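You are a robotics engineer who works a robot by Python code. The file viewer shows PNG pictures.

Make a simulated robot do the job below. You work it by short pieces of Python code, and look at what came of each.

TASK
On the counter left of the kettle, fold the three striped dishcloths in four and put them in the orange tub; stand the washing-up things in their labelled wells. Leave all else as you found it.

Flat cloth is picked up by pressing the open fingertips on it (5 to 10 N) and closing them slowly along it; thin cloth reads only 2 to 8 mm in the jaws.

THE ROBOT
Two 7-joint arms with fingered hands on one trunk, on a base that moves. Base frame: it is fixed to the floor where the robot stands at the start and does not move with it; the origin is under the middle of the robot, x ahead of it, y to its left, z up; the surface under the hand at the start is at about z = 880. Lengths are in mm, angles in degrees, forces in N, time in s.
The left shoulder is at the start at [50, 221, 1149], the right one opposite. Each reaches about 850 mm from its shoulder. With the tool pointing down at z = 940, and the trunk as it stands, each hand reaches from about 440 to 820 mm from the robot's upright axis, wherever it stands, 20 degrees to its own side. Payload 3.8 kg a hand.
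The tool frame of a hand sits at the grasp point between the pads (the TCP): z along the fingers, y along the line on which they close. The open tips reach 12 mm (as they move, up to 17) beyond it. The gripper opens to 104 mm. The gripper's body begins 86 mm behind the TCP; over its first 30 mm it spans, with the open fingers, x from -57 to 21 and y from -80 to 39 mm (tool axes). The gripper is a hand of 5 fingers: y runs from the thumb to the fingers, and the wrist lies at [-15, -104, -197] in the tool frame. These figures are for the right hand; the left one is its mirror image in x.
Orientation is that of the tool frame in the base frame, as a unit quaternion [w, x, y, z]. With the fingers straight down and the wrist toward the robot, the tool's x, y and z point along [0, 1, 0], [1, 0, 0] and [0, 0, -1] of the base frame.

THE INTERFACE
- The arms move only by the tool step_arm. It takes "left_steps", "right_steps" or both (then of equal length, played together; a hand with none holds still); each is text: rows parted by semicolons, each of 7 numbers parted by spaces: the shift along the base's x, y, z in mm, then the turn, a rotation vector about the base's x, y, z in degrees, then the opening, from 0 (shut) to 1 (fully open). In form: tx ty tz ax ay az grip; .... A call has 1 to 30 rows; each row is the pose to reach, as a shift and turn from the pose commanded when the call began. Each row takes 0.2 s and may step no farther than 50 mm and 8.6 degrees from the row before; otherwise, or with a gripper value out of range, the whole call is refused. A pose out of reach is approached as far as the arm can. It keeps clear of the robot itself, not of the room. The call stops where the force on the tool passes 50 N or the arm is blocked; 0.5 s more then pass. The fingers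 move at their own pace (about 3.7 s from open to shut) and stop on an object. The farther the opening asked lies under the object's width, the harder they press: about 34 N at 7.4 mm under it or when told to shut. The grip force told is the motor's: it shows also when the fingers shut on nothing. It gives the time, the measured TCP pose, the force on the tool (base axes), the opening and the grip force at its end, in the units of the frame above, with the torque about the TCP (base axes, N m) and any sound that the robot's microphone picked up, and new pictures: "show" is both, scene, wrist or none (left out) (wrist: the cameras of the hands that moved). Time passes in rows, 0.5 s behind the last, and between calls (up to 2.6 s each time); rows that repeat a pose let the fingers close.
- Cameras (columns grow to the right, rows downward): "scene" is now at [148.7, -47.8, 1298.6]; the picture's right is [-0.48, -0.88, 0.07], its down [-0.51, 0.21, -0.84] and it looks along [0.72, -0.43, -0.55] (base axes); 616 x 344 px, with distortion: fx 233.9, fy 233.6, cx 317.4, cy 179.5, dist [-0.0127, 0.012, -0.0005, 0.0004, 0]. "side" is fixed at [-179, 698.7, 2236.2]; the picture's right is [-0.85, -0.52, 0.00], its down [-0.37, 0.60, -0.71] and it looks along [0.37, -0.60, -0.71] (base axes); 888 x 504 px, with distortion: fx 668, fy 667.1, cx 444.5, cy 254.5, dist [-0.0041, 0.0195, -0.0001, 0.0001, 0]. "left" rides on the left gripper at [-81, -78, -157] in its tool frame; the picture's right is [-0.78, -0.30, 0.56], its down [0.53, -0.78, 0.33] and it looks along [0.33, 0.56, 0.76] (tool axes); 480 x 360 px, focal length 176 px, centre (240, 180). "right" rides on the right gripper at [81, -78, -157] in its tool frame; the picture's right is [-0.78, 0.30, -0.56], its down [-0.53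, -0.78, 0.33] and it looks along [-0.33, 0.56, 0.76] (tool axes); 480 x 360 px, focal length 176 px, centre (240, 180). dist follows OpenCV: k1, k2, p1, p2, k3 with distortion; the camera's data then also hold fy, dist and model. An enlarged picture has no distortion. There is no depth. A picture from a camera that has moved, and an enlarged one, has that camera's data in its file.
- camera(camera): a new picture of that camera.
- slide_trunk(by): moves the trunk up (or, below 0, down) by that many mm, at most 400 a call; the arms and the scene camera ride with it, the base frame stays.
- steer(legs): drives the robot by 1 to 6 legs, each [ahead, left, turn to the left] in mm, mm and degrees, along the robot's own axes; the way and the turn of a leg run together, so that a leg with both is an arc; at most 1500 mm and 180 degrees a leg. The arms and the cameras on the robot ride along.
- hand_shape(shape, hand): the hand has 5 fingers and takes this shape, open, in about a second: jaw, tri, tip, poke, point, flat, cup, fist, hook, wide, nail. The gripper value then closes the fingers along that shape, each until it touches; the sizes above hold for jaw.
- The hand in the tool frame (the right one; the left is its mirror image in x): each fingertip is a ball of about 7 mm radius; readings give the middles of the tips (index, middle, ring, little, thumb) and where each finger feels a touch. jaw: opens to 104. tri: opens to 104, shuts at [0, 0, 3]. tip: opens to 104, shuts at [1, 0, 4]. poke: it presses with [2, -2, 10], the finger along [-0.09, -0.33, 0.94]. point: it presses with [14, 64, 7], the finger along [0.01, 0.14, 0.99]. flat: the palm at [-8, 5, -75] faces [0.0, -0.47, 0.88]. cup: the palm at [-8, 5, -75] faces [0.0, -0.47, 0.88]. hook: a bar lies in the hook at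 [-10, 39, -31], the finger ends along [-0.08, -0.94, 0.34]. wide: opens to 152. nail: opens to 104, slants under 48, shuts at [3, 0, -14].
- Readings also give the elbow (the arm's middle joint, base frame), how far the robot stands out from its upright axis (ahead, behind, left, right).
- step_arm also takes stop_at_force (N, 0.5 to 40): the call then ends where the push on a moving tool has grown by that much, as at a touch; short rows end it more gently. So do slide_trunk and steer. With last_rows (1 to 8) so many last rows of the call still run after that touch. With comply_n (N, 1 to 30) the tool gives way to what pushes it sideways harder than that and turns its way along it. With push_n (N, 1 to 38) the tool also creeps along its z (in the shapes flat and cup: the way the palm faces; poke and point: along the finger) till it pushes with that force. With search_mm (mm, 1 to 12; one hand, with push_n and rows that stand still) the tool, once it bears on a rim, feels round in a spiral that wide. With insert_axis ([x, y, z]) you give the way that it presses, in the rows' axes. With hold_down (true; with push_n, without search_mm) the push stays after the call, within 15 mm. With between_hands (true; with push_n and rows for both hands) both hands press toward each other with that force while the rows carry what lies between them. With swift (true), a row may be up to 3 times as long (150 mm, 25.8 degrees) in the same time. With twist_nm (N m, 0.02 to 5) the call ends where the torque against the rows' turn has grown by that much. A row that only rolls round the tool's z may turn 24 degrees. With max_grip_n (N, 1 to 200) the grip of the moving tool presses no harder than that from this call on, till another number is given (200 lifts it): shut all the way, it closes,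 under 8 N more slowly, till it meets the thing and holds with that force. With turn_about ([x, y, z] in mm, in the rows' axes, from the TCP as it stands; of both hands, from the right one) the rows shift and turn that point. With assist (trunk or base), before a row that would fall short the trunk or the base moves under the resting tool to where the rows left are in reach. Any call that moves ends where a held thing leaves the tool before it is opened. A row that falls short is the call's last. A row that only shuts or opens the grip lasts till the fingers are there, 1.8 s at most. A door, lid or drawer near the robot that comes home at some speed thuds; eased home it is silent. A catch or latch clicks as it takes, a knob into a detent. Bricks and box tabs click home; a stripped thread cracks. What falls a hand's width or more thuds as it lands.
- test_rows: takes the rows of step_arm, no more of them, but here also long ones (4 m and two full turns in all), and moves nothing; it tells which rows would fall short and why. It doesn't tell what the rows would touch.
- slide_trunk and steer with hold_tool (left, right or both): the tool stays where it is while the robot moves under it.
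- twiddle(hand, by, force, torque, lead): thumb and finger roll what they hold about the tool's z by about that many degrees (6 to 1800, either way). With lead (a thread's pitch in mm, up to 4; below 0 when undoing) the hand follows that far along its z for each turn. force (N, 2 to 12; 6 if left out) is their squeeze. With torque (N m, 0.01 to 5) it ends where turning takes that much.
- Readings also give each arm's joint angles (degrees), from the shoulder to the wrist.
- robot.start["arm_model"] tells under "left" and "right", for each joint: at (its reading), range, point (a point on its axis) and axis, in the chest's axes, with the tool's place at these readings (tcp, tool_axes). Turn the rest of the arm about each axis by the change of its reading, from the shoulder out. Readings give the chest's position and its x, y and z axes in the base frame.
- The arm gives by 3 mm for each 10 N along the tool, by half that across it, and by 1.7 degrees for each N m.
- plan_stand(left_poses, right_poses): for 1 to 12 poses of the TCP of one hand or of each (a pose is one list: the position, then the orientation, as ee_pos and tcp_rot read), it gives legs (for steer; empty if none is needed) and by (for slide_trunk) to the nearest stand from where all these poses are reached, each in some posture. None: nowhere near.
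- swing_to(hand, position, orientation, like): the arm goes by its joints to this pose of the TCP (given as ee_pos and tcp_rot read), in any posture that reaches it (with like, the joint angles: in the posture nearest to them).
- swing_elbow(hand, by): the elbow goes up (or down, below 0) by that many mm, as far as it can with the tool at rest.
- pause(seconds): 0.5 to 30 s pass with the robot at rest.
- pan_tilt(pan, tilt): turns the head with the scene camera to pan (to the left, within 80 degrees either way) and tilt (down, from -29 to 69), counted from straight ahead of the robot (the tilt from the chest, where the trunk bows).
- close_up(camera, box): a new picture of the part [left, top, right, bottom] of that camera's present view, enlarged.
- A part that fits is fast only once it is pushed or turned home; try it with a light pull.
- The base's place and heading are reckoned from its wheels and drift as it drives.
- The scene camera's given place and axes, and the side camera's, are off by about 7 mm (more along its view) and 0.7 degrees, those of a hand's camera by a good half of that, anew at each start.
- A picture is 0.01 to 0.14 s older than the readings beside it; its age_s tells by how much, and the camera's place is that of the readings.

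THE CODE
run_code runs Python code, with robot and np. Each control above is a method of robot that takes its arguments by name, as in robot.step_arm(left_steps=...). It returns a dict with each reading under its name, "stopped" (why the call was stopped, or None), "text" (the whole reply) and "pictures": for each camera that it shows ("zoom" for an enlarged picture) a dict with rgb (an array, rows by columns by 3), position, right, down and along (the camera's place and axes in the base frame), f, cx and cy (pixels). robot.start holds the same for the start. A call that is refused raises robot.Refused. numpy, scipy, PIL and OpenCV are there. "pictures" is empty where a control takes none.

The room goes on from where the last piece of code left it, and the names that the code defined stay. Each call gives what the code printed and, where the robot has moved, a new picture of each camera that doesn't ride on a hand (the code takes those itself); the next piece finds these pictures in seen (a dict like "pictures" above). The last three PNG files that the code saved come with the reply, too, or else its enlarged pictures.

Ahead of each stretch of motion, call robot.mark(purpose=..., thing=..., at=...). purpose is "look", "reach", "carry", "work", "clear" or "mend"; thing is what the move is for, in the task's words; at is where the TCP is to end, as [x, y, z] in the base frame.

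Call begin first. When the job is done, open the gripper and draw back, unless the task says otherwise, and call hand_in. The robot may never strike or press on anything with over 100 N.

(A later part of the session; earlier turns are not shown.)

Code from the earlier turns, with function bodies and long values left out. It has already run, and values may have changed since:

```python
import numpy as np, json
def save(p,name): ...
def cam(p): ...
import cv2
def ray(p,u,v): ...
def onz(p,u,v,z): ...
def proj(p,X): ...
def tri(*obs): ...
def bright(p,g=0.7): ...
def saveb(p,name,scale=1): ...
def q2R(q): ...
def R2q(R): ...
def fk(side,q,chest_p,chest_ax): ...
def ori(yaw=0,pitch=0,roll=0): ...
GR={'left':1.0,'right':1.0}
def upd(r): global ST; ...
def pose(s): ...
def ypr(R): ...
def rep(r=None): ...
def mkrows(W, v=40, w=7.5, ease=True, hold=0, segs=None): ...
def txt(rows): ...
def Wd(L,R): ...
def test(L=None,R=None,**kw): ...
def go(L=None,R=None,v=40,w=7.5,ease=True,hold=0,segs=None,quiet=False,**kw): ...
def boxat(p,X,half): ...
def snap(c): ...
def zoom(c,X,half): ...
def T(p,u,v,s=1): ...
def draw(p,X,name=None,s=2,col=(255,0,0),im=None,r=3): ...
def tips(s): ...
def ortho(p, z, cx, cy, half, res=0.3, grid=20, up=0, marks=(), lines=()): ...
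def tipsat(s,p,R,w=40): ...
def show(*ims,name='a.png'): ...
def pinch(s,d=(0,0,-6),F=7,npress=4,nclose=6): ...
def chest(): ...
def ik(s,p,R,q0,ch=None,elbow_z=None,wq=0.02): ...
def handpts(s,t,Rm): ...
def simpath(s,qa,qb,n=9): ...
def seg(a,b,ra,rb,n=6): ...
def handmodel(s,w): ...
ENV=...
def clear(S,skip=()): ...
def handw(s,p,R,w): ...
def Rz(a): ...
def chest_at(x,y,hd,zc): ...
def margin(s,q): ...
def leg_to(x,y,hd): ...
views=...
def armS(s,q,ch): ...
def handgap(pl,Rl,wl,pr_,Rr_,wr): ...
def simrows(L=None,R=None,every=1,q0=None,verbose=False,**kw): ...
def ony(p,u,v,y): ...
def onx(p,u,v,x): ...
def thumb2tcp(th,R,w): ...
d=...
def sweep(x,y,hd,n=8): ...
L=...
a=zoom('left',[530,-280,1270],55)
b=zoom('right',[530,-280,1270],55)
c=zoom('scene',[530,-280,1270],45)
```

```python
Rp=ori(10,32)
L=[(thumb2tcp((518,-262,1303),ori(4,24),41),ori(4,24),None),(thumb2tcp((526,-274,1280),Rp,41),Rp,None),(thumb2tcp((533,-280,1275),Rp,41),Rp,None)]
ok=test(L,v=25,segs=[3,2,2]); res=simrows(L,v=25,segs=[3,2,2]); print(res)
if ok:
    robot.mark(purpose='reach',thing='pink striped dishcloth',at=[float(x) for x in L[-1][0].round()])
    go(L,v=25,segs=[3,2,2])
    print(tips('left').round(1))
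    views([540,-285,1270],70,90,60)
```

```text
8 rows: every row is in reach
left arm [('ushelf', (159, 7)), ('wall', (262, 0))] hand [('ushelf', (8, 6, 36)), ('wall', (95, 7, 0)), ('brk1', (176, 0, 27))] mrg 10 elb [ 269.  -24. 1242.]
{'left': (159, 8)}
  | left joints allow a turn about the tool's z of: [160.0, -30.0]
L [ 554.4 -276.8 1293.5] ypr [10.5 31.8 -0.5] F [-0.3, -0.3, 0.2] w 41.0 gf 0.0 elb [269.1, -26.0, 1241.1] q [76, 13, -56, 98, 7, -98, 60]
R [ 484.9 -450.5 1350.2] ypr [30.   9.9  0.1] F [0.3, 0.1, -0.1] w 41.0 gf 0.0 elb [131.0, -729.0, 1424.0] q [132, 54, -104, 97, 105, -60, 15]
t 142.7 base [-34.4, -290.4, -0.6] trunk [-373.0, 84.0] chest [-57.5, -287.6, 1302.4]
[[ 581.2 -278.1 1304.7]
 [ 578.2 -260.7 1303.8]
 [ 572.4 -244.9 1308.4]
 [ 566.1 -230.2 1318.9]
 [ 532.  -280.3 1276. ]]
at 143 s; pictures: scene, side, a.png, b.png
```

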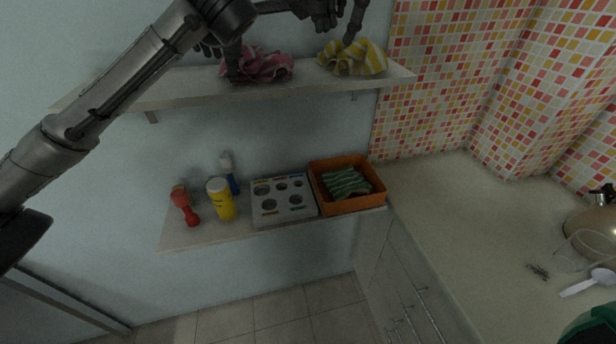

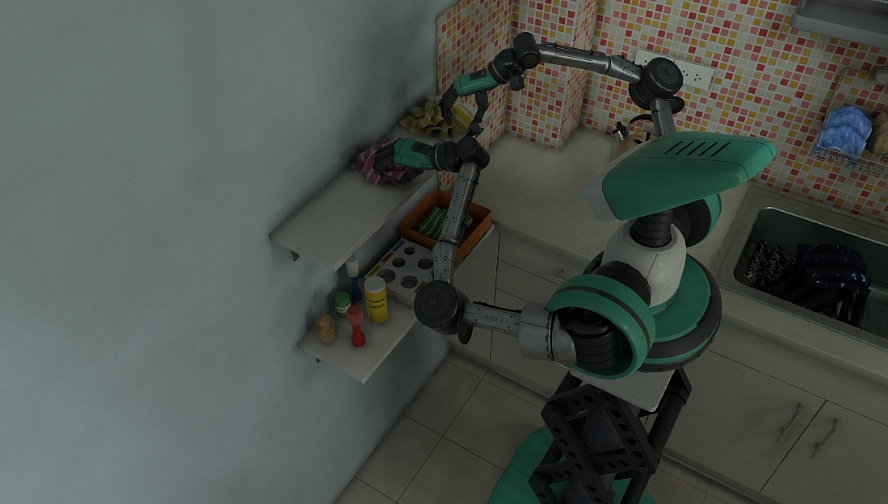

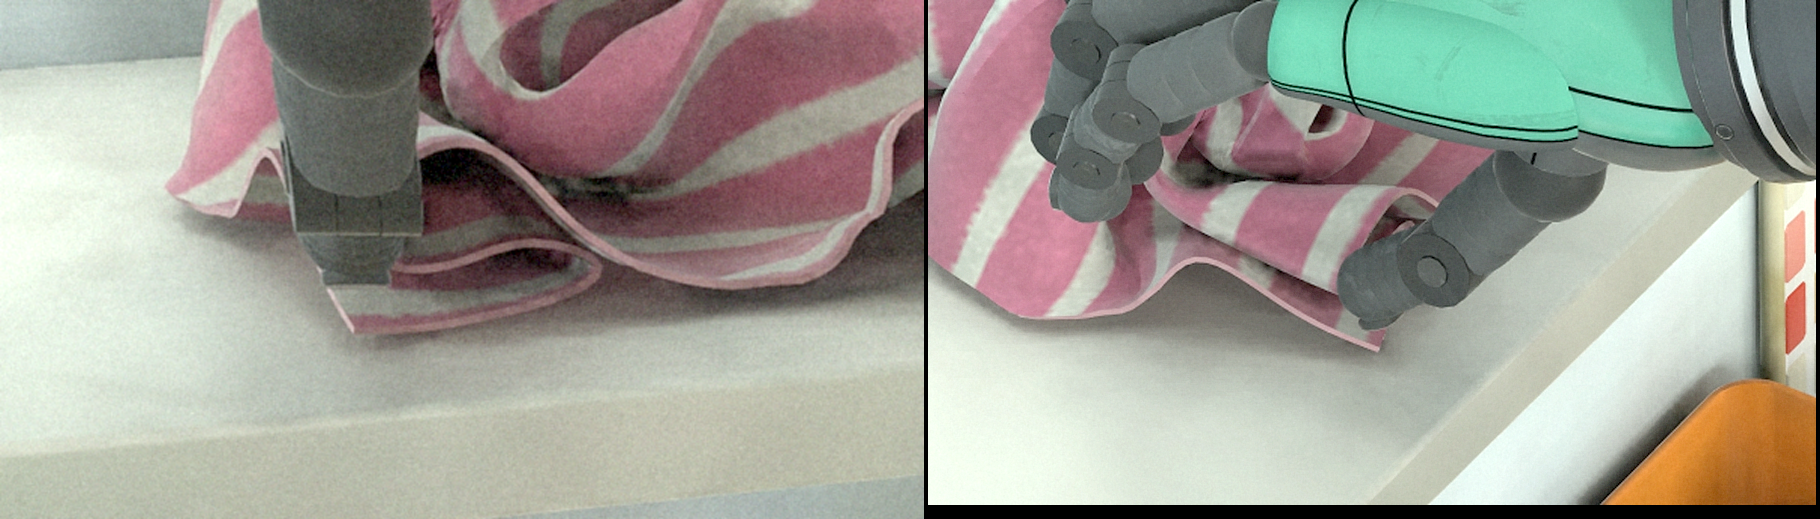

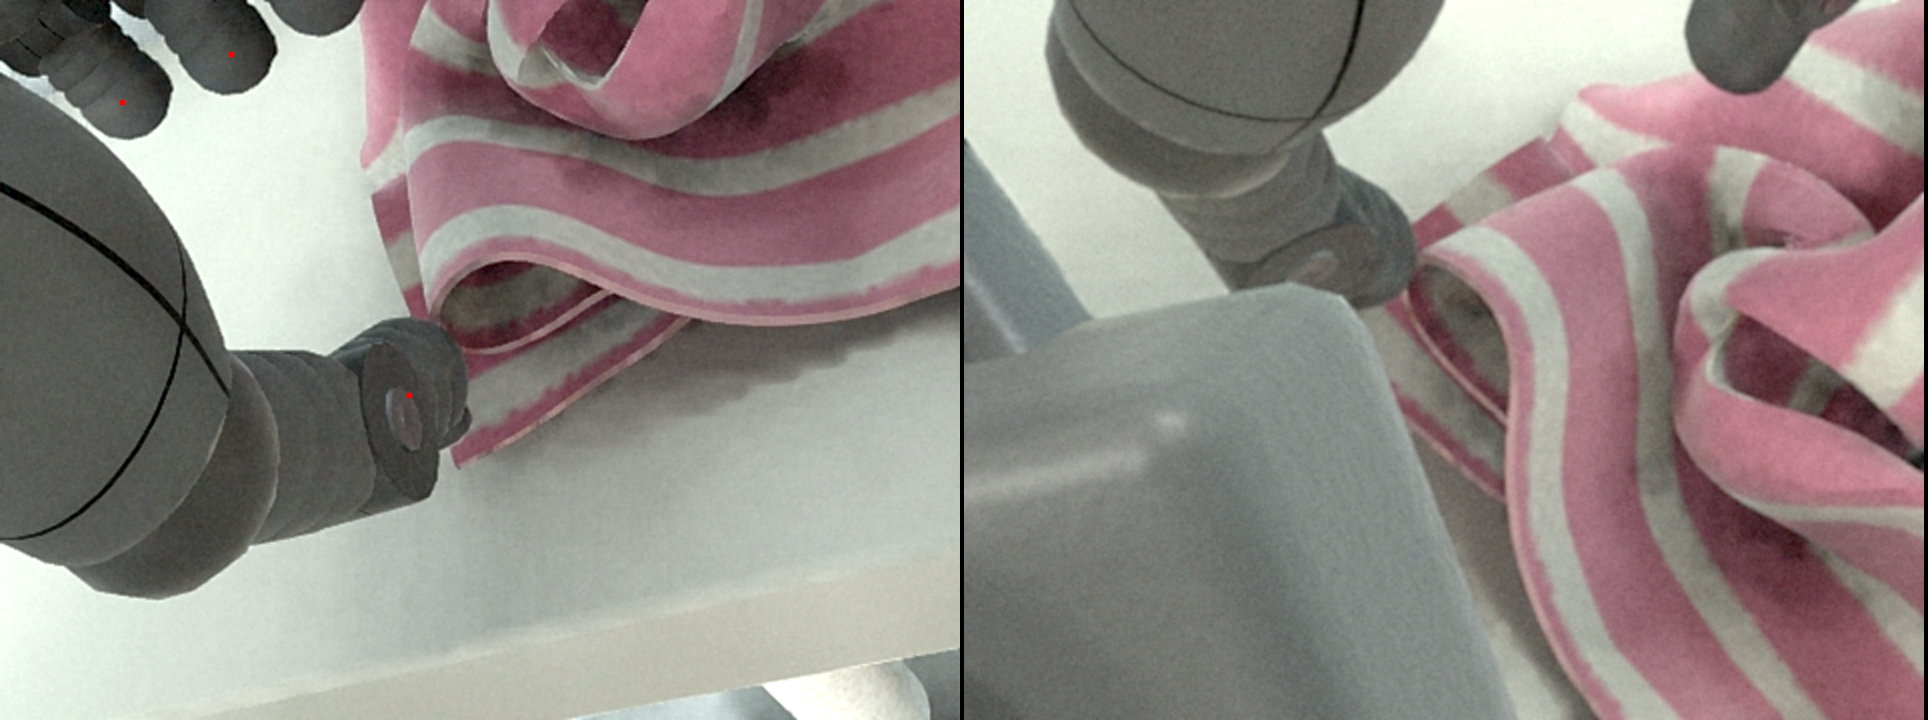

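```python
print([onz(a,457/2,467/2,z) for z in (1262,1266)], [onz(a,410/2,320/2,z) for z in (1268,1272,1276)],[onz(a,600/2,370/2,z) for z in (1262,1266)])
print(tri(T(a,457,467,2),T(d,1379-928,350)),tri(T(a,457,467,2),T(c,352,331,1.5)))
print(tri(T(a,373,195,2),T(d,1195-928,260)))
th=tips('left')[4]; print(th)
Rq=ori(-35,22)
L=[(thumb2tcp((534,-283,1270),Rp,41),Rp,None),(thumb2tcp((533,-255,1270),ori(-12,27),41),ori(-12,27),None),(thumb2tcp((532,-222,1270),Rq,41),Rq,None)]
test(L,v=10,w=5); simrows(L,v=10,w=5)
print(tipsat('left',L[-1][0],Rq,41).round(0))
```

```text
[array([ 531.9, -277.1, 1262. ]), array([ 528.4, -280.5, 1266. ])] [array([ 552.8, -270.7, 1268. ]), array([ 548.4, -274.5, 1272. ]), array([ 544.1, -278.3, 1276. ])] [array([ 539.5, -297.8, 1262. ]), array([ 535.8, -300.6, 1266. ])]
(array([ 532.8, -274.2, 1257.3]), [2.5, 2.5]) (array([ 538.9, -268.7, 1257.6]), [3.6, 3.6])
(array([ 571.1, -264.7, 1272.3]), [3.1, 3.1])
[ 532.  -280.3 1276. ]
11 rows: every row is in reach
left arm [('ushelf', (143, 10)), ('wall', (218, 10))] hand [('ushelf', (2, 1, 36)), ('wall', (81, 10, 30)), ('brk1', (173, 9, 27))] mrg 17 elb [ 239.   59. 1226.]
[[ 571. -256. 1292.]
 [ 581. -243. 1291.]
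 [ 590. -229. 1295.]
 [ 596. -216. 1307.]
 [ 532. -222. 1271.]]
at 143 s; pictures: scene, side
```

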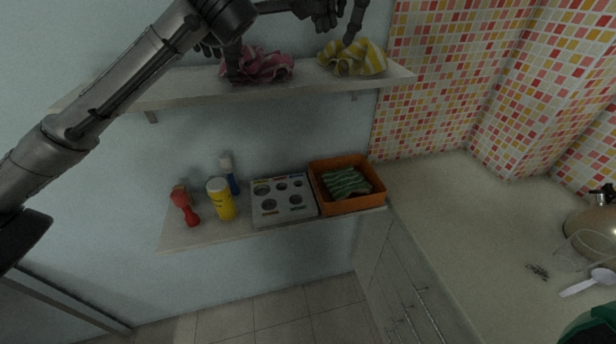

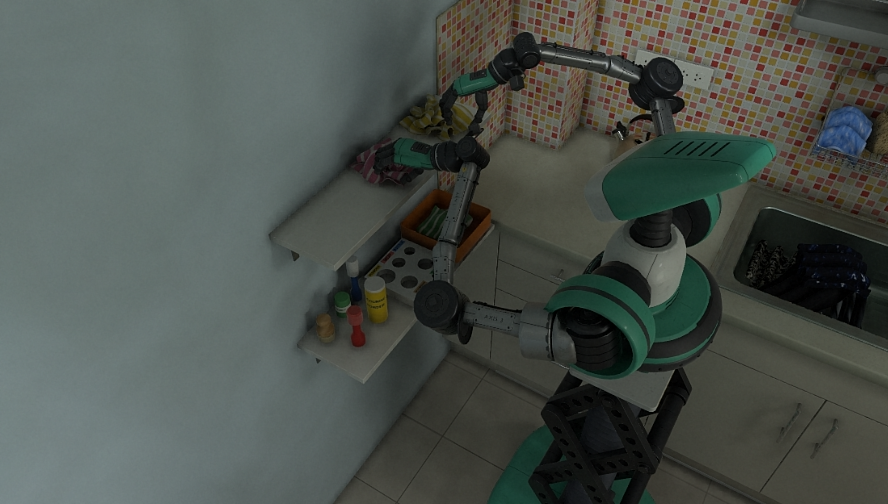

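```python
L=[(thumb2tcp((536,-282.5,1269.5),Rp,41),Rp,None),(thumb2tcp((536.5,-282.5,1269),Rp,41),Rp,None),(thumb2tcp((535,-256,1269),ori(-12,27),41),ori(-12,27),None),(thumb2tcp((533,-222,1269),Rq,41),Rq,None)]
robot.mark(purpose='work',thing='pink striped dishcloth',at=[float(x) for x in L[-1][0].round()])
r=go(L,v=10,w=5,segs=[2,3,5,5],ease=False,push_n=5)
print(tips('left').round(1))
views([550,-270,1270],120,110,90)
```

```text
| left_touch: [-, -, -, -, [-3.1, -30.9, 12.2]]
  | left joints allow a turn about the tool's z of: [100.0, -150.0]
L [ 556.2 -236.7 1280.7] ypr [-35.   22.4   0. ] F [0.3, -2.9, 7.7] w 41.6 gf 0.1 elb [237.9, 60.0, 1225.1] q [69, 30, -39, 96, 56, -71, 13]
R [ 484.  -451.2 1350.3] ypr [30.  10.   0.1] F [0.1, -0.3, 0.1] w 41.0 gf 0.1 elb [131.0, -729.0, 1424.0] q [132, 54, -104, 97, 105, -60, 15]
t 146.2 base [-34.4, -290.4, -0.6] trunk [-373.0, 84.0] chest [-58.4, -288.2, 1302.5]
[[ 575.3 -257.5 1287.4]
 [ 585.4 -243.1 1286.7]
 [ 593.2 -228.3 1291.8]
 [ 600.7 -214.6 1302.9]
 [ 535.9 -221.6 1267.2]]
at 146 s; pictures: scene, side, a.png, b.png
```

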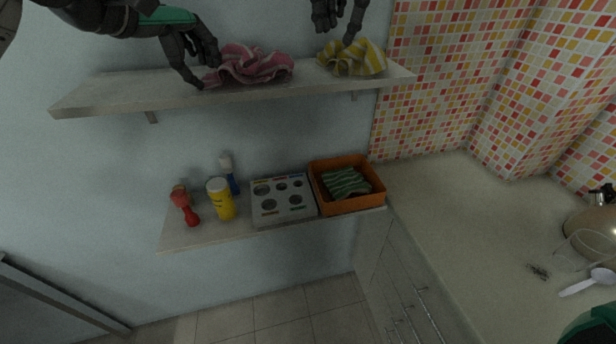

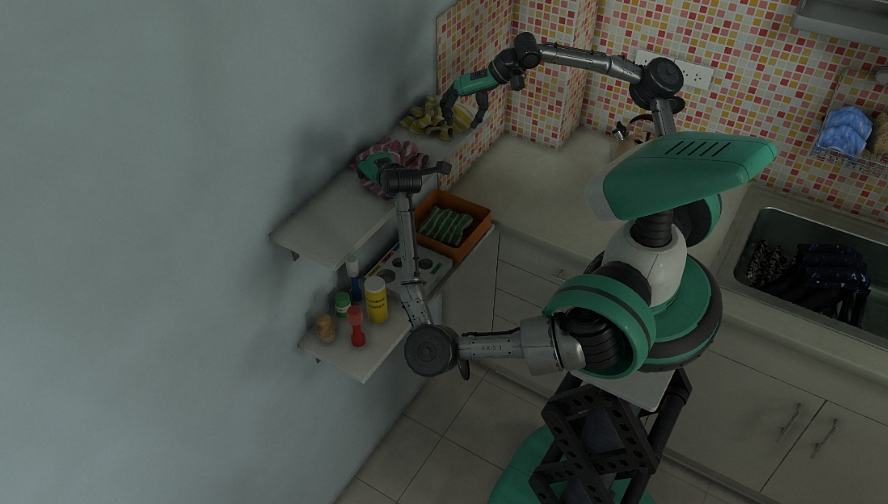

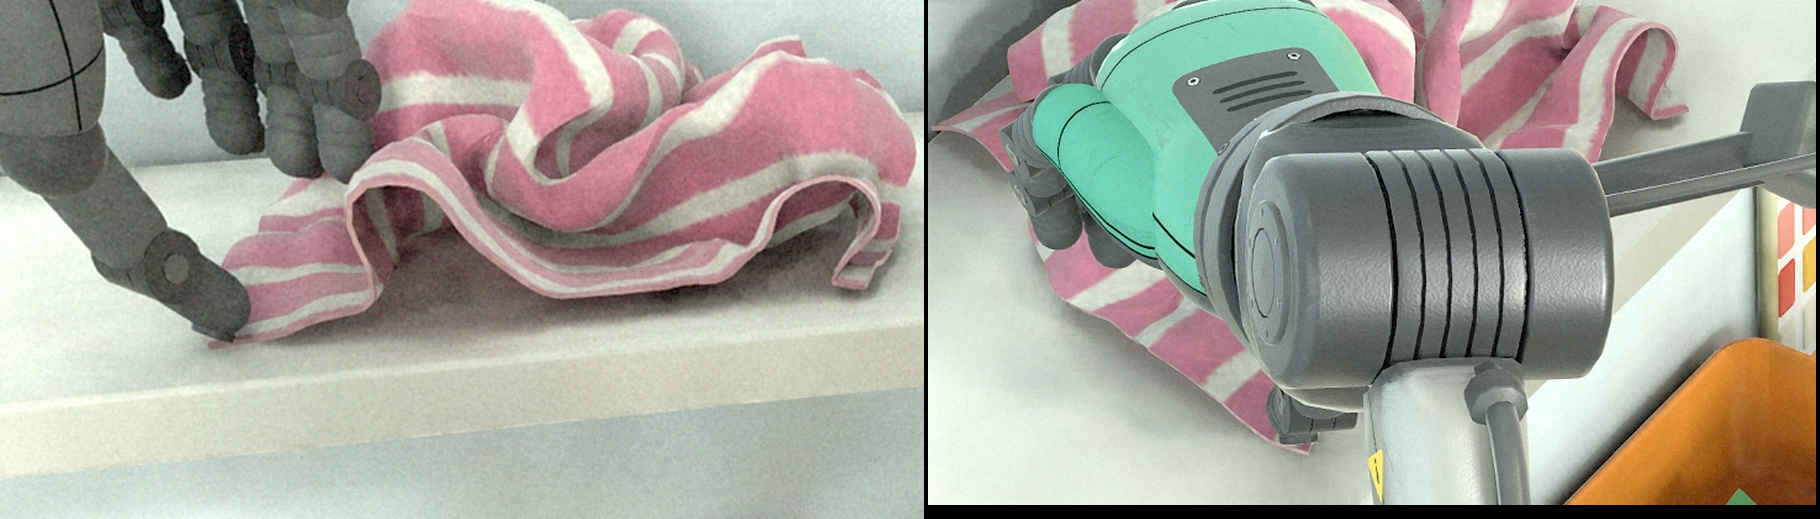

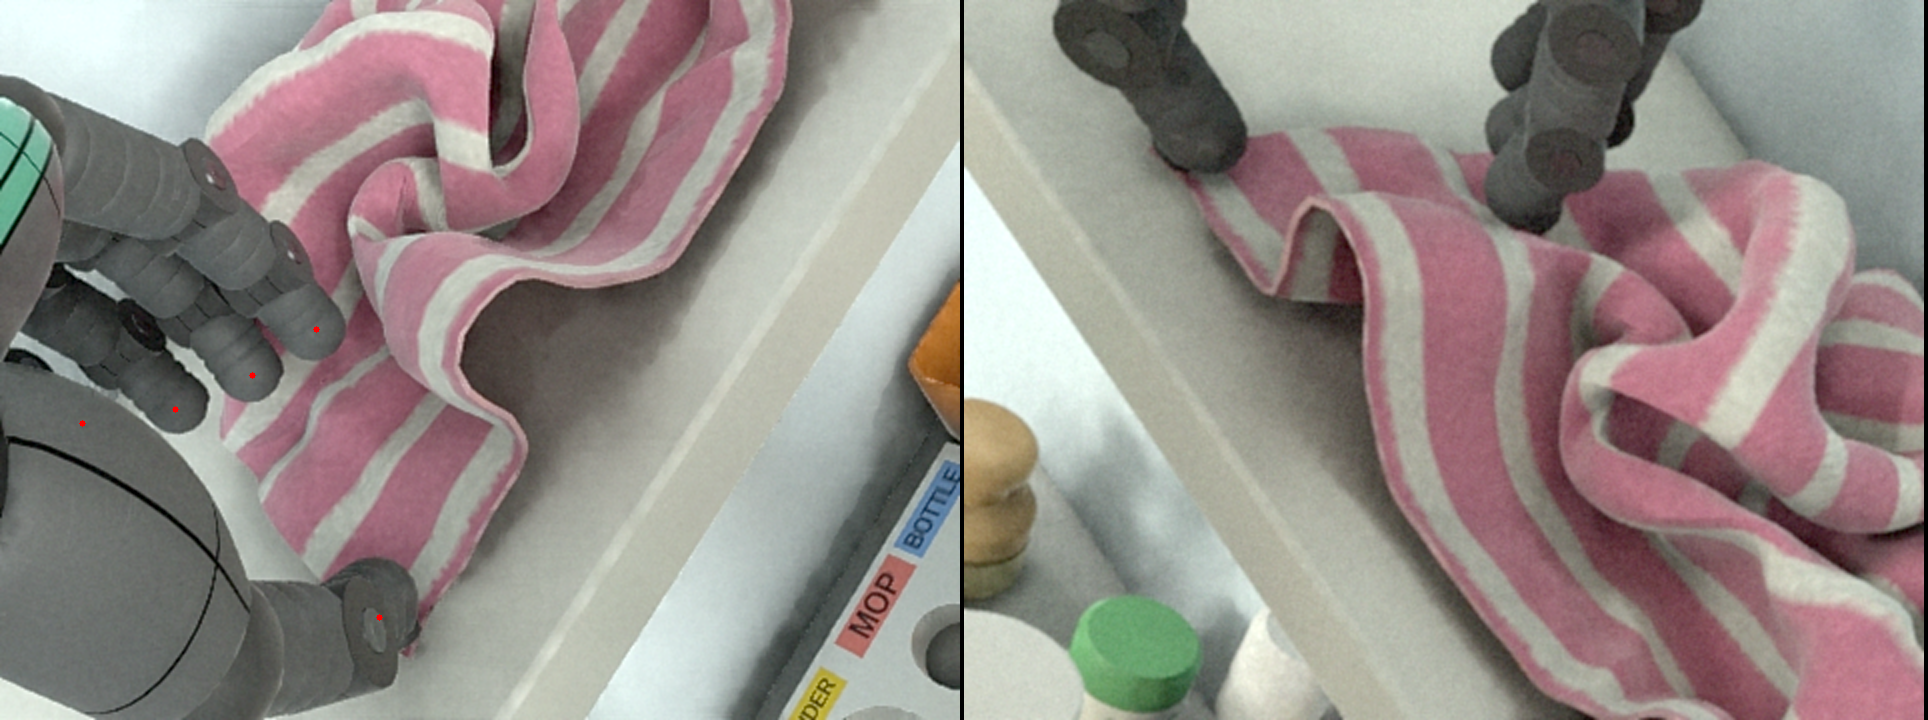

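```python
a=zoom('left',[560,-250,1265],75)
Rv=ori(-42,2); pv=thumb2tcp((536,-222,1267),Rv,41); tp=tipsat('left',pv,Rv,41); print(tp.round(0))
show(ortho(a,1263,560,-255,75,res=0.2,marks=[t[:2] for t in tp]))
```

```text
[[ 574. -264. 1270.]
 [ 585. -251. 1269.]
 [ 596. -240. 1273.]
 [ 608. -230. 1285.]
 [ 536. -222. 1268.]]
at 146 s; pictures: a.png
```

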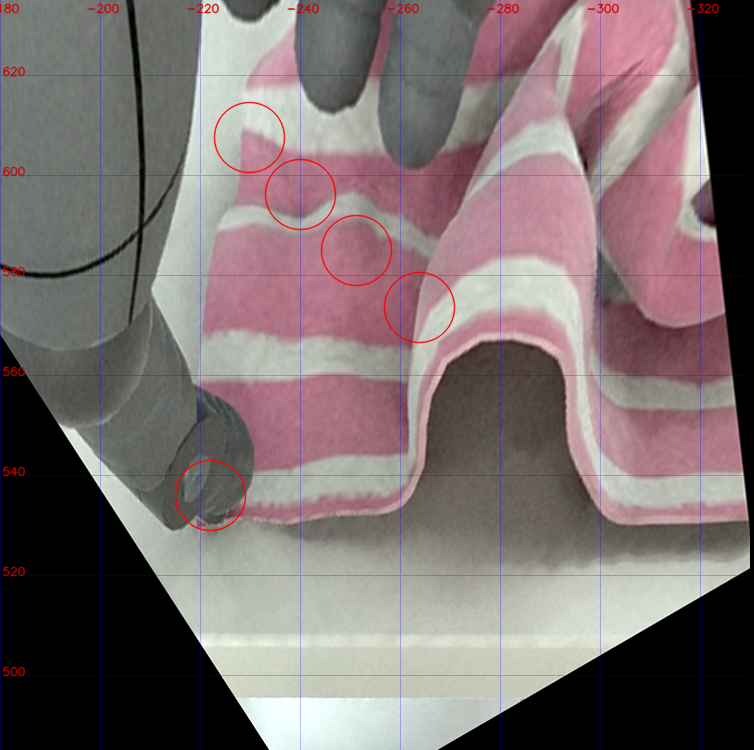

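```python
Rv=ori(-42,1)
L=[(thumb2tcp((536,-210,1267.5),ori(-39,12),41),ori(-39,12),None),(thumb2tcp((536,-207,1267.5),Rv,41),Rv,None)]
test(L,v=10,w=4); simrows(L,v=10,w=4)
robot.mark(purpose='reach',thing='pink striped dishcloth',at=[float(x) for x in L[-1][0].round()])
r=go(L,v=10,w=4,segs=[3,4],ease=False,hold=1,push_n=6)
print(tips('left').round(1), r['left_ft_torque'])
views([560,-240,1270],90,110,70)
```

```text
7 rows: every row is in reach
left arm [('ushelf', (139, 0)), ('wall', (152, 6))] hand [('ushelf', (-1, 0, 36)), ('wall', (60, 6, 30)), ('brk1', (164, 4, 38))] mrg 26 elb [ 265.   14. 1281.]
  | left_touch: [-, -, -, -, [-4.4, -21.2, 12.1]]
  | left joints allow a turn about the tool's z of: [50.0, -120.0]
L [ 557.7 -224.  1269.7] ypr [-42.1   1.    0. ] F [0.2, -0.4, 2.5] w 28.2 gf 1.7 elb [264.9, 16.1, 1279.1] q [82, 21, -44, 73, 66, -89, -1]
R [ 484.5 -450.5 1350.6] ypr [30.1  9.9  0. ] F [-0.2, -0.2, 0.1] w 41.0 gf 0.0 elb [131.0, -729.0, 1424.0] q [132, 54, -104, 97, 105, -60, 15]
t 148.3 base [-34.4, -290.4, -0.6] trunk [-373.0, 84.0] chest [-58.0, -287.4, 1302.4]
[[ 568.5 -242.3 1266.1]
 [ 580.2 -229.4 1267.5]
 [ 589.3 -214.4 1269.9]
 [ 600.6 -205.2 1282.9]
 [ 543.1 -211.5 1267.2]] [0.03, 0.01, 0.01]
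at 148 s; pictures: scene, side, a.png, b.png
```

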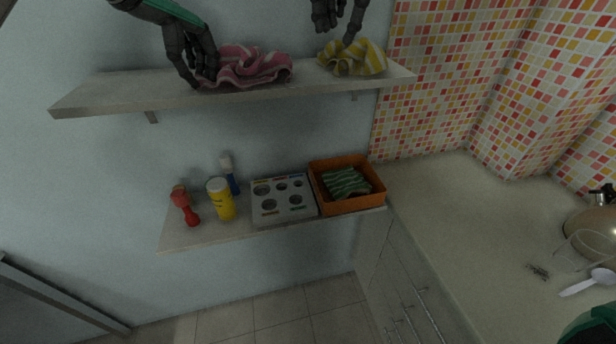

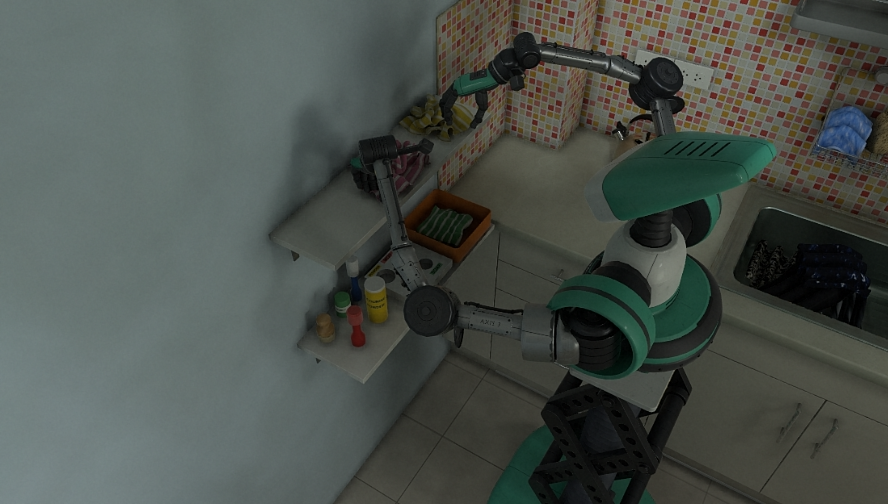

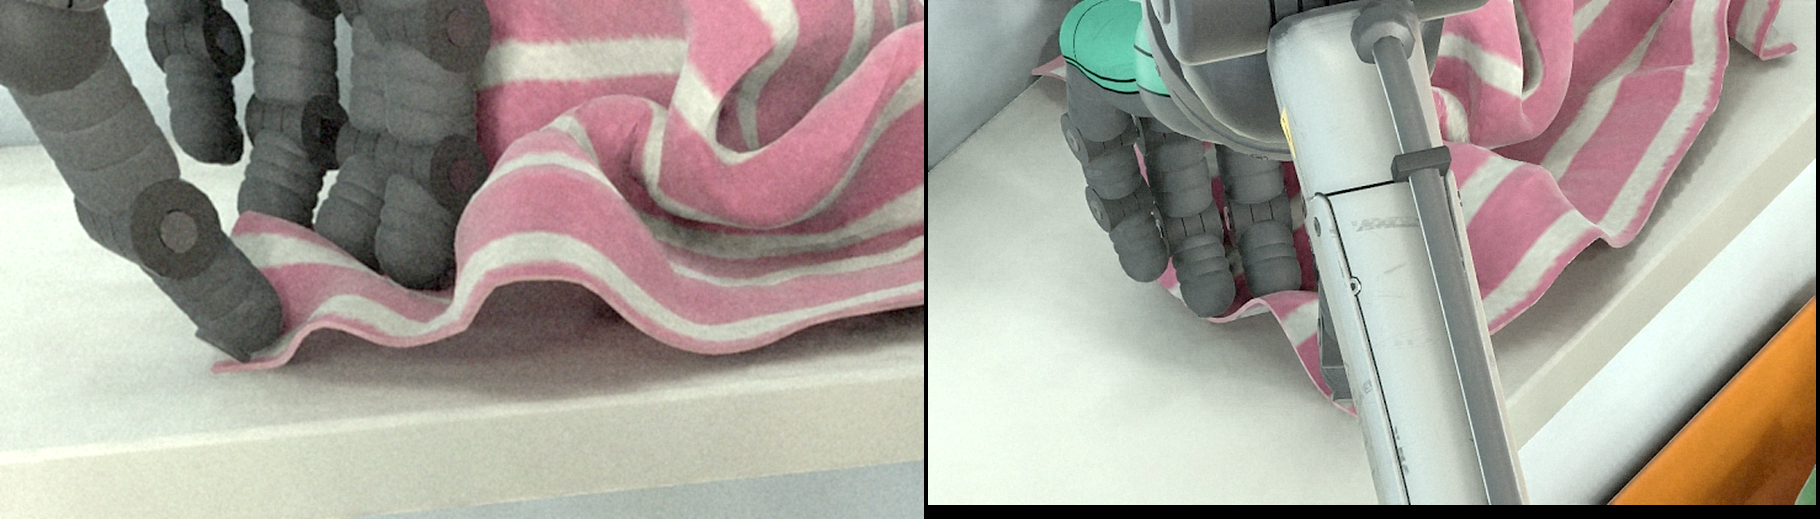

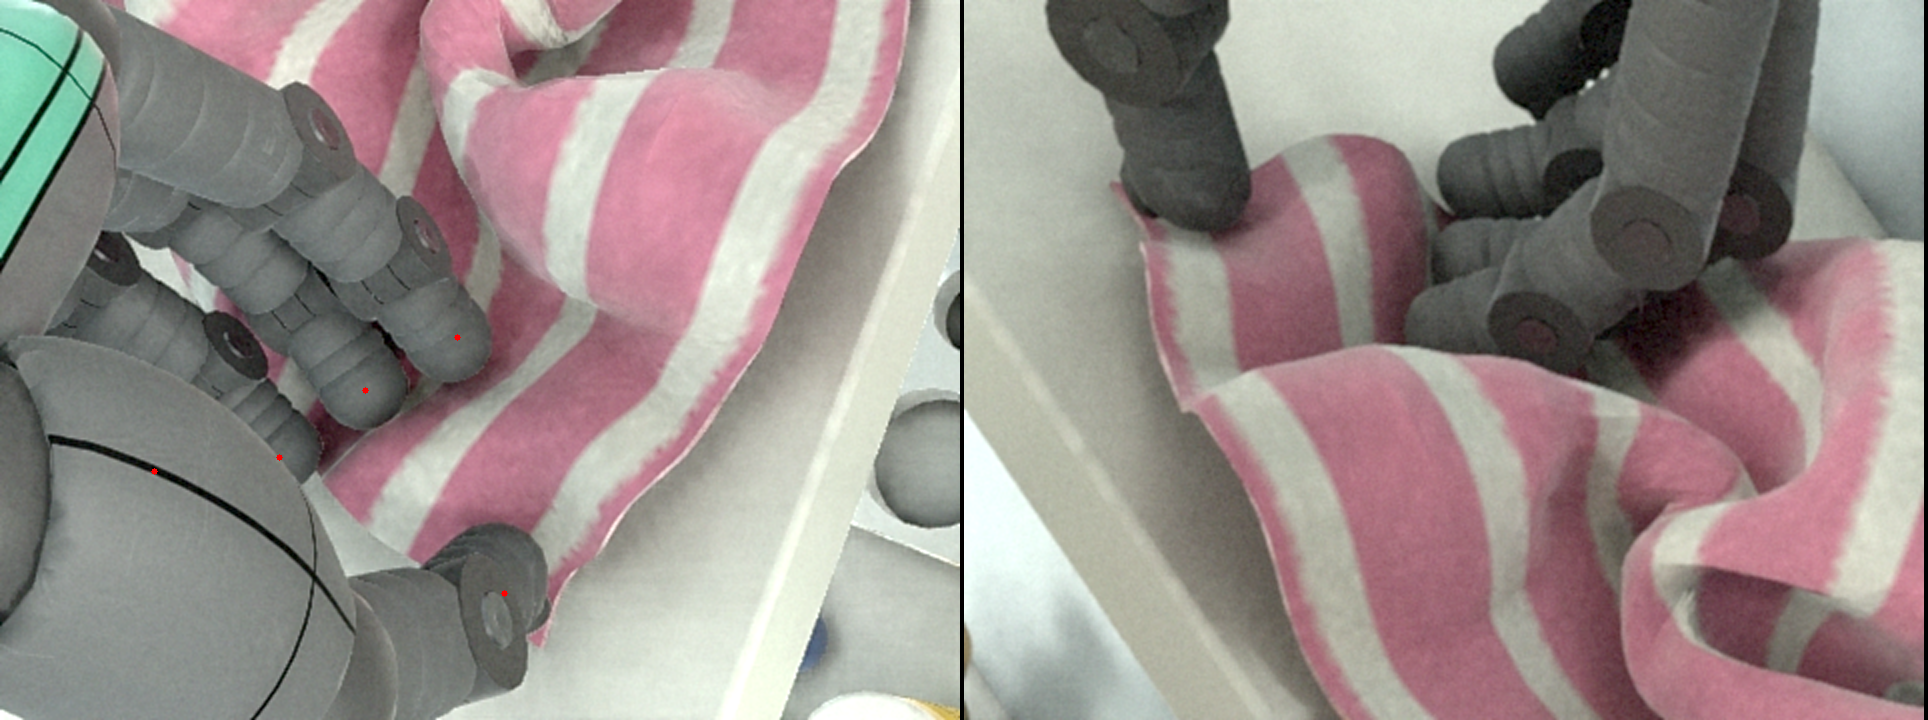

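```python
robot.mark(purpose='reach',thing='pink striped dishcloth',at=[558,-224,1269])
GR['left']=0.27
r=pinch('left',d=(0,0,-1),F=7,npress=2,nclose=5)
print(tips('left').round(1))
views([555,-235,1270],70,110,50)
```

```text
| left_mean force: [0.77, -0.74, 6.73]
  | right_mean force: [-0.09, -0.17, 0.28]
  | left joints allow a turn about the tool's z of: [50.0, -120.0]
L [ 556.9 -225.2 1269. ] ypr [-42.1   1.1   0. ] F [1.5, -0.8, 8.3] w 10.6 gf 14.1 elb [264.8, 17.1, 1278.0] q [82, 21, -44, 74, 66, -88, -1]
R [ 484.4 -450.7 1350.4] ypr [30.   9.9  0. ] F [0.1, -0.3, 0.5] w 41.0 gf 0.1 elb [131.0, -729.0, 1424.0] q [132, 54, -104, 97, 105, -60, 15]
t 150.8 base [-34.4, -290.4, -0.6] trunk [-373.0, 84.0] chest [-58.1, -287.6, 1302.4]
[[-6.0, 9.9, 3.0], [11.7, 10.3, 2.6], [28.2, 8.1, -0.7], [41.7, 8.9, -12.1], [-2.6, -4.0, 0.1]] [-0.09, -0.04, 0.03]
[[ 560.3 -236.3 1266.2]
 [ 572.4 -223.5 1266.6]
 [ 581.8 -209.7 1269.9]
 [ 591.3 -200.1 1281.3]
 [ 552.2 -224.4 1268.8]]
at 151 s; pictures: scene, side, a.png, b.png
```

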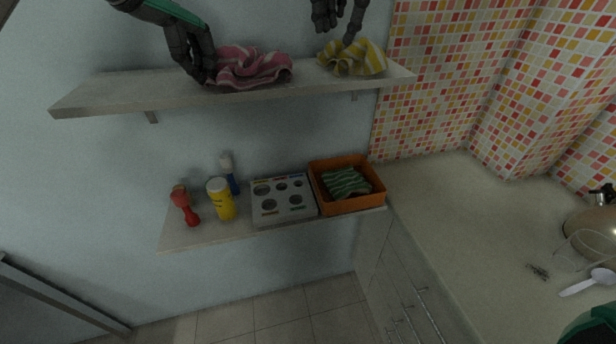

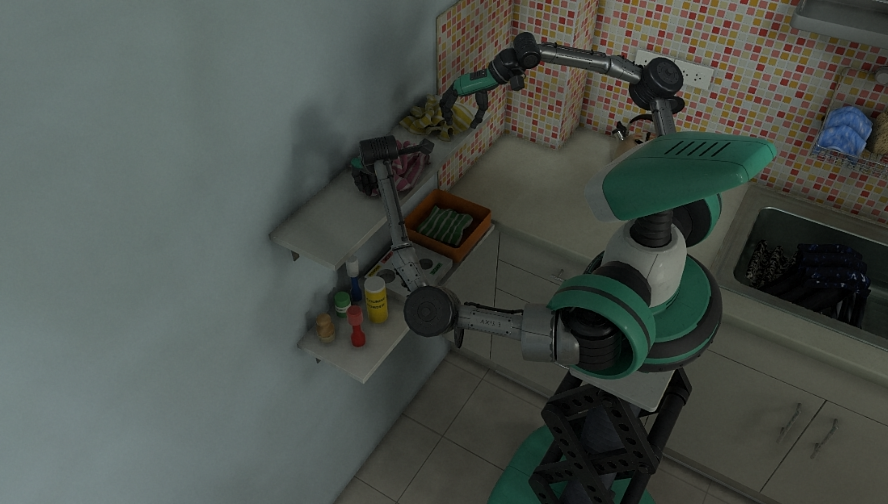

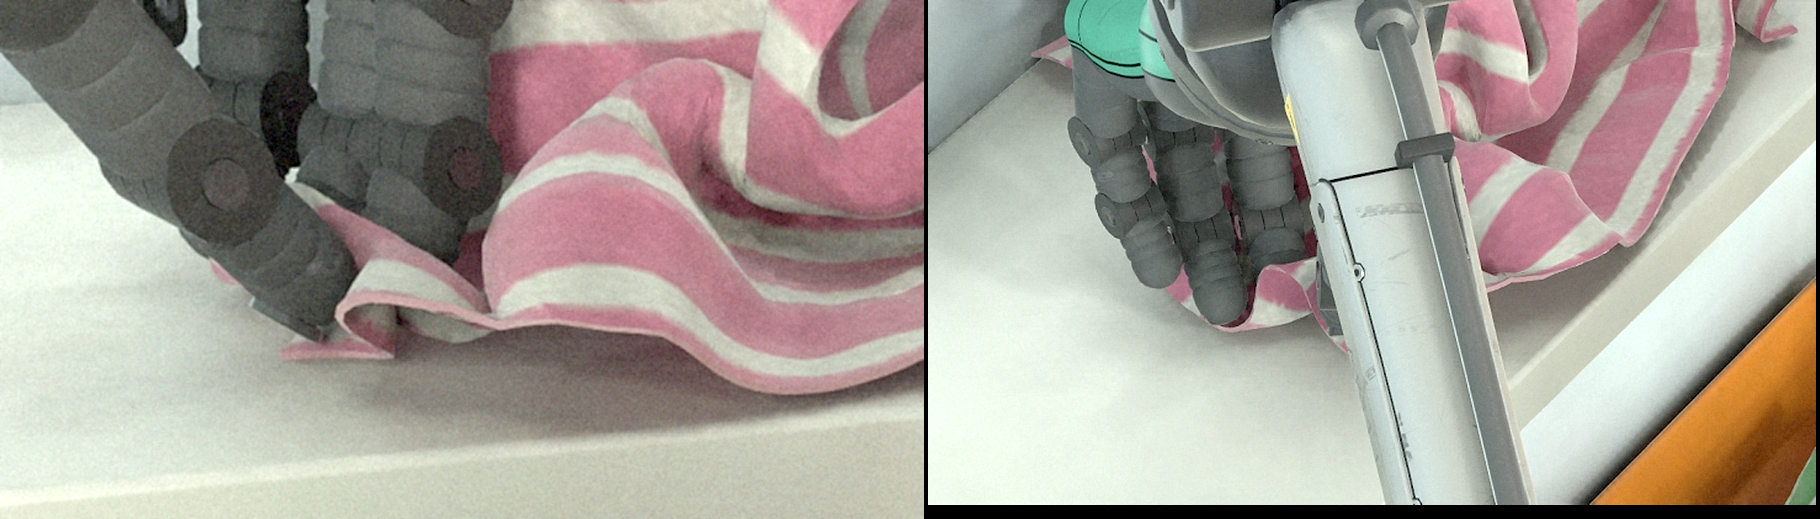

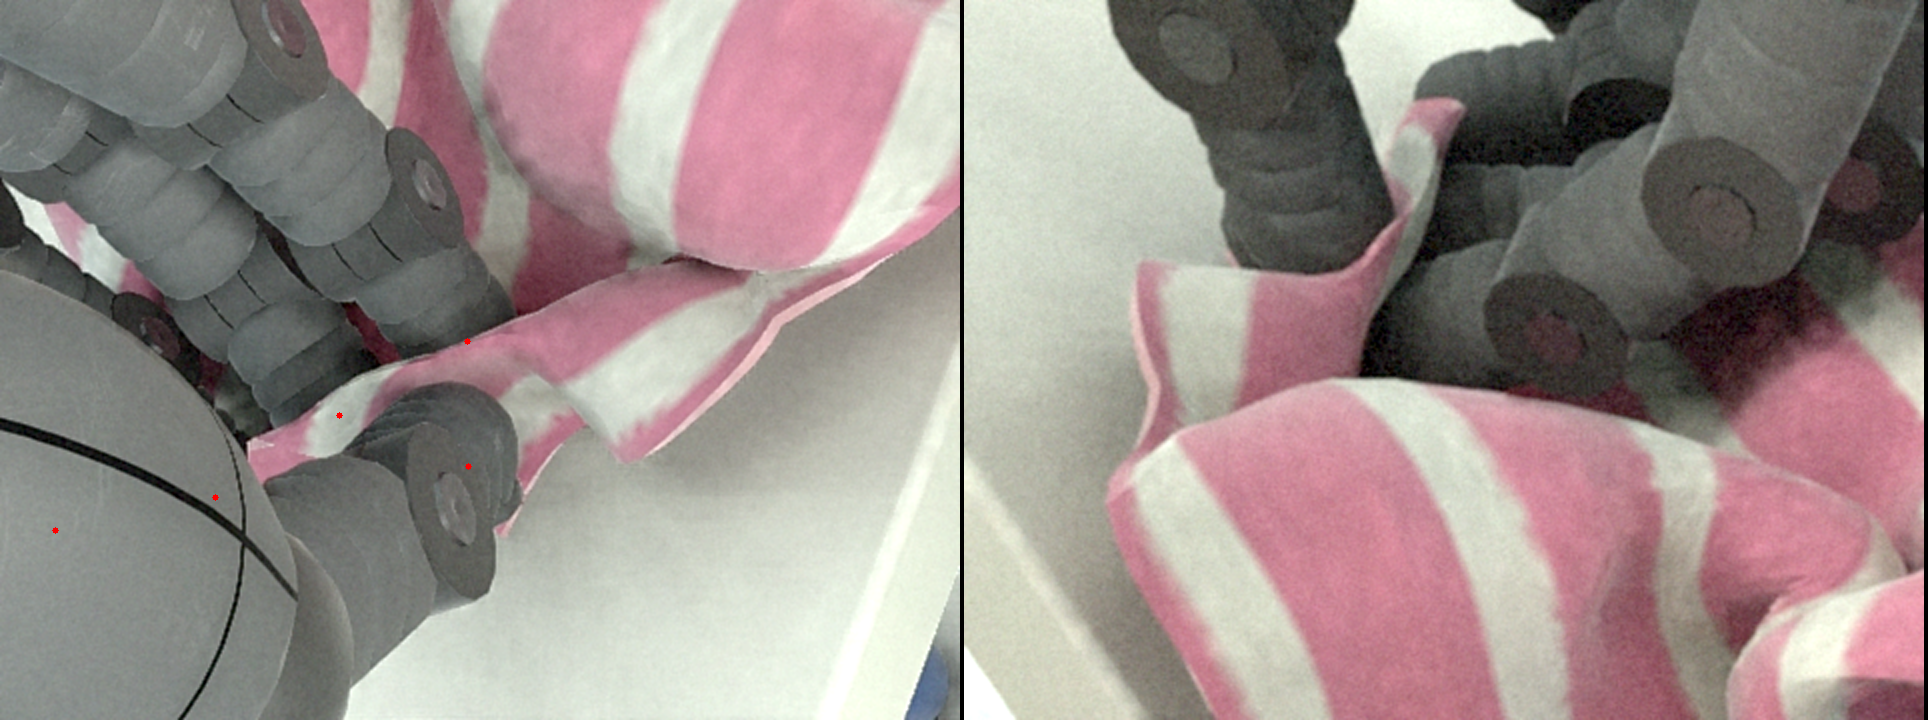

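```python
L=[((555,-220,1290),ori(-42,3),None),((535,-175,1335),ori(-40,10),None),((520,-160,1345),ori(-40,12),None)]
ok=test(L,v=18); res=simrows(L,v=18)
if ok:
    robot.mark(purpose='work',thing='pink striped dishcloth',at=[520,-160,1345])
    go(L,v=18)
    views([550,-290,1290],170,150,130)
```

```text
8 rows: every row is in reach
left arm [('ushelf', (143, 0)), ('wall', (154, 0))] hand [('ushelf', (5, 0, 9)), ('wall', (66, 0, 35)), ('brk1', (142, 5, 27))] mrg 25 elb [ 238.   77. 1276.]
  | left joints allow a turn about the tool's z of: [80.0, -150.0]
L [ 519.9 -158.9 1340.4] ypr [-39.9  11.6   0.2] F [0.0, -0.1, -0.3] w 6.7 gf 13.9 elb [239.0, 77.1, 1273.0] q [79, 33, -34, 89, 71, -90, 2]
R [ 484.7 -450.3 1350.4] ypr [30.   9.9  0. ] F [0.1, 0.1, 0.0] w 41.0 gf 0.1 elb [131.0, -729.0, 1424.0] q [132, 54, -104, 97, 105, -60, 15]
t 152.8 base [-34.4, -290.4, -0.6] trunk [-373.0, 84.0] chest [-57.8, -287.1, 1302.4]
at 153 s; pictures: scene, side, a.png, b.png
```

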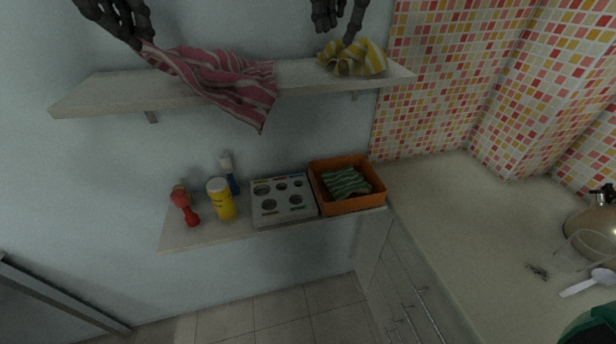

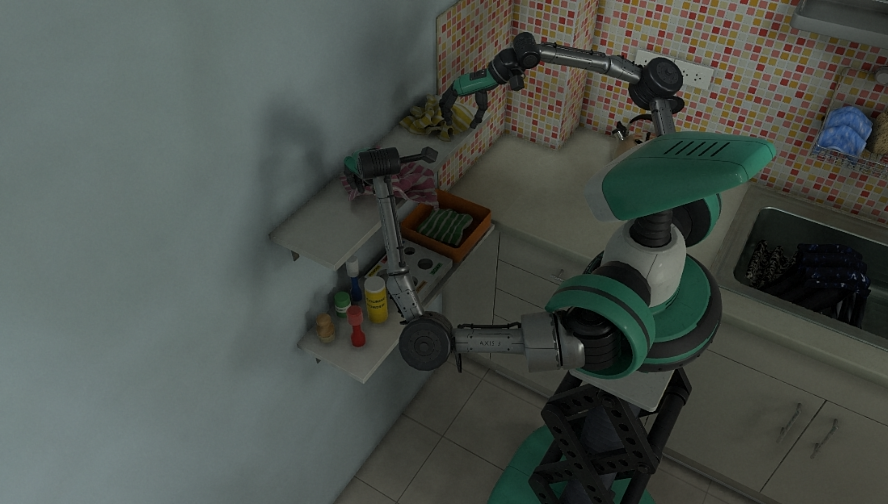

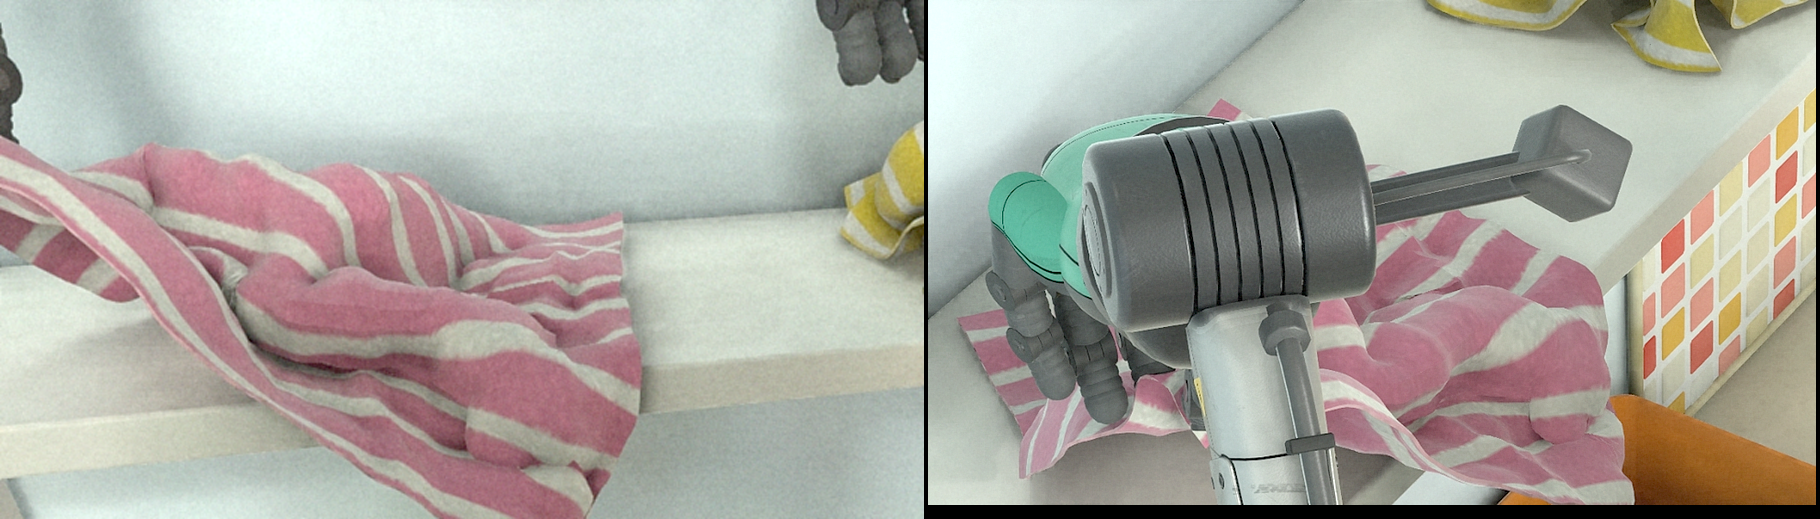

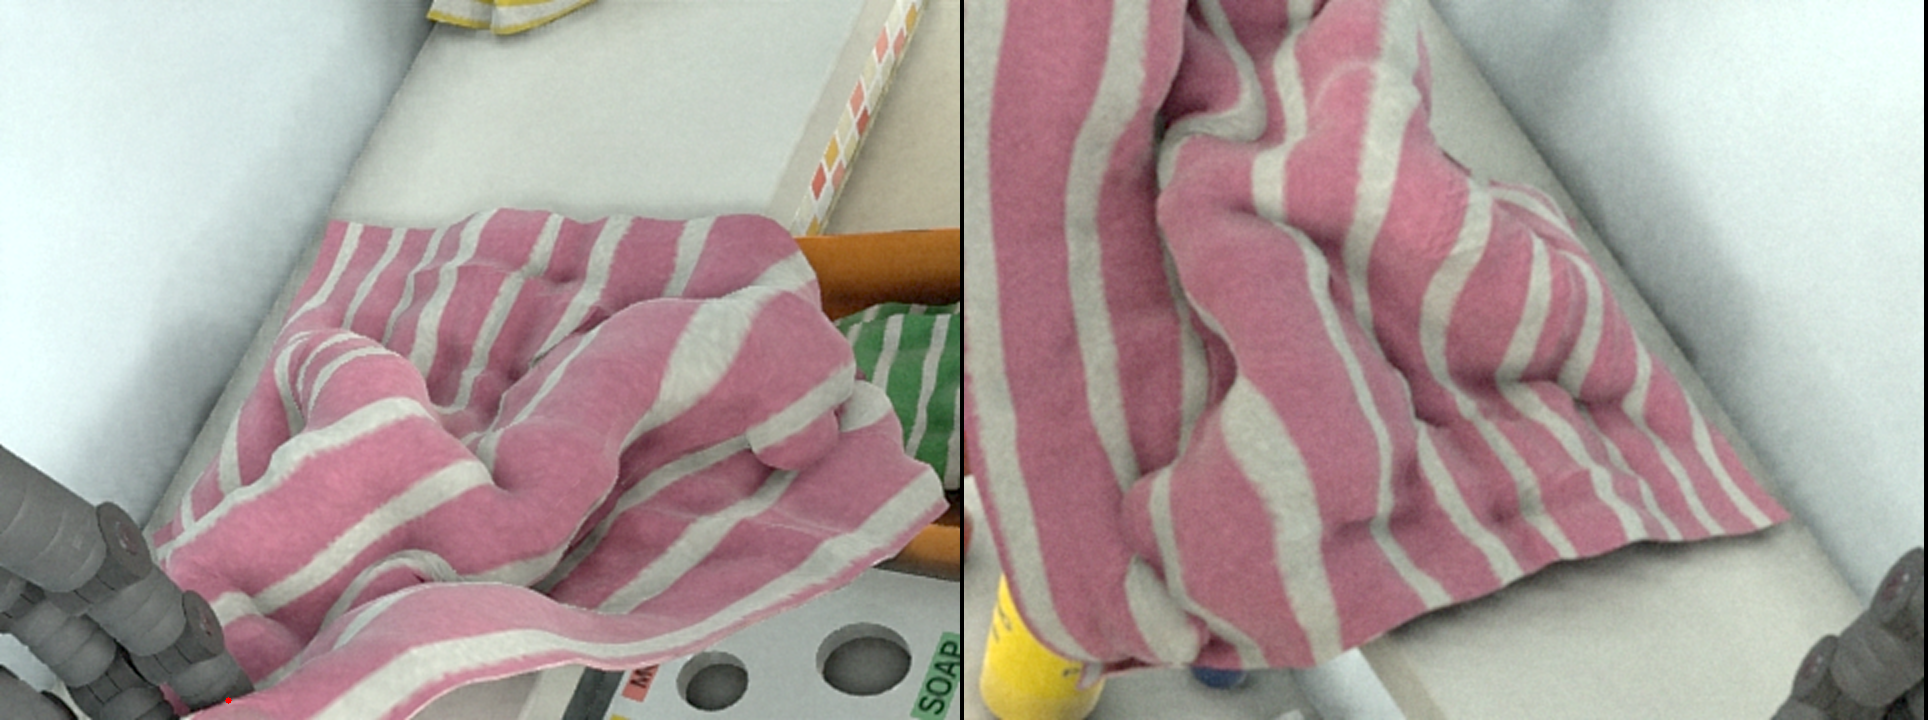

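```python
X=[465,-320,1220]
a=zoom('left',X,70); b=zoom('right',X,70); c=zoom('scene',X,70); d=zoom('side',X,110)
show(draw(a,[X]),draw(b,[X])); show(cv2.resize(bright(c),None,fx=1.5,fy=1.5,interpolation=cv2.INTER_CUBIC),bright(d),name='b.png')
```

```text
at 153 s; pictures: a.png, b.png
```

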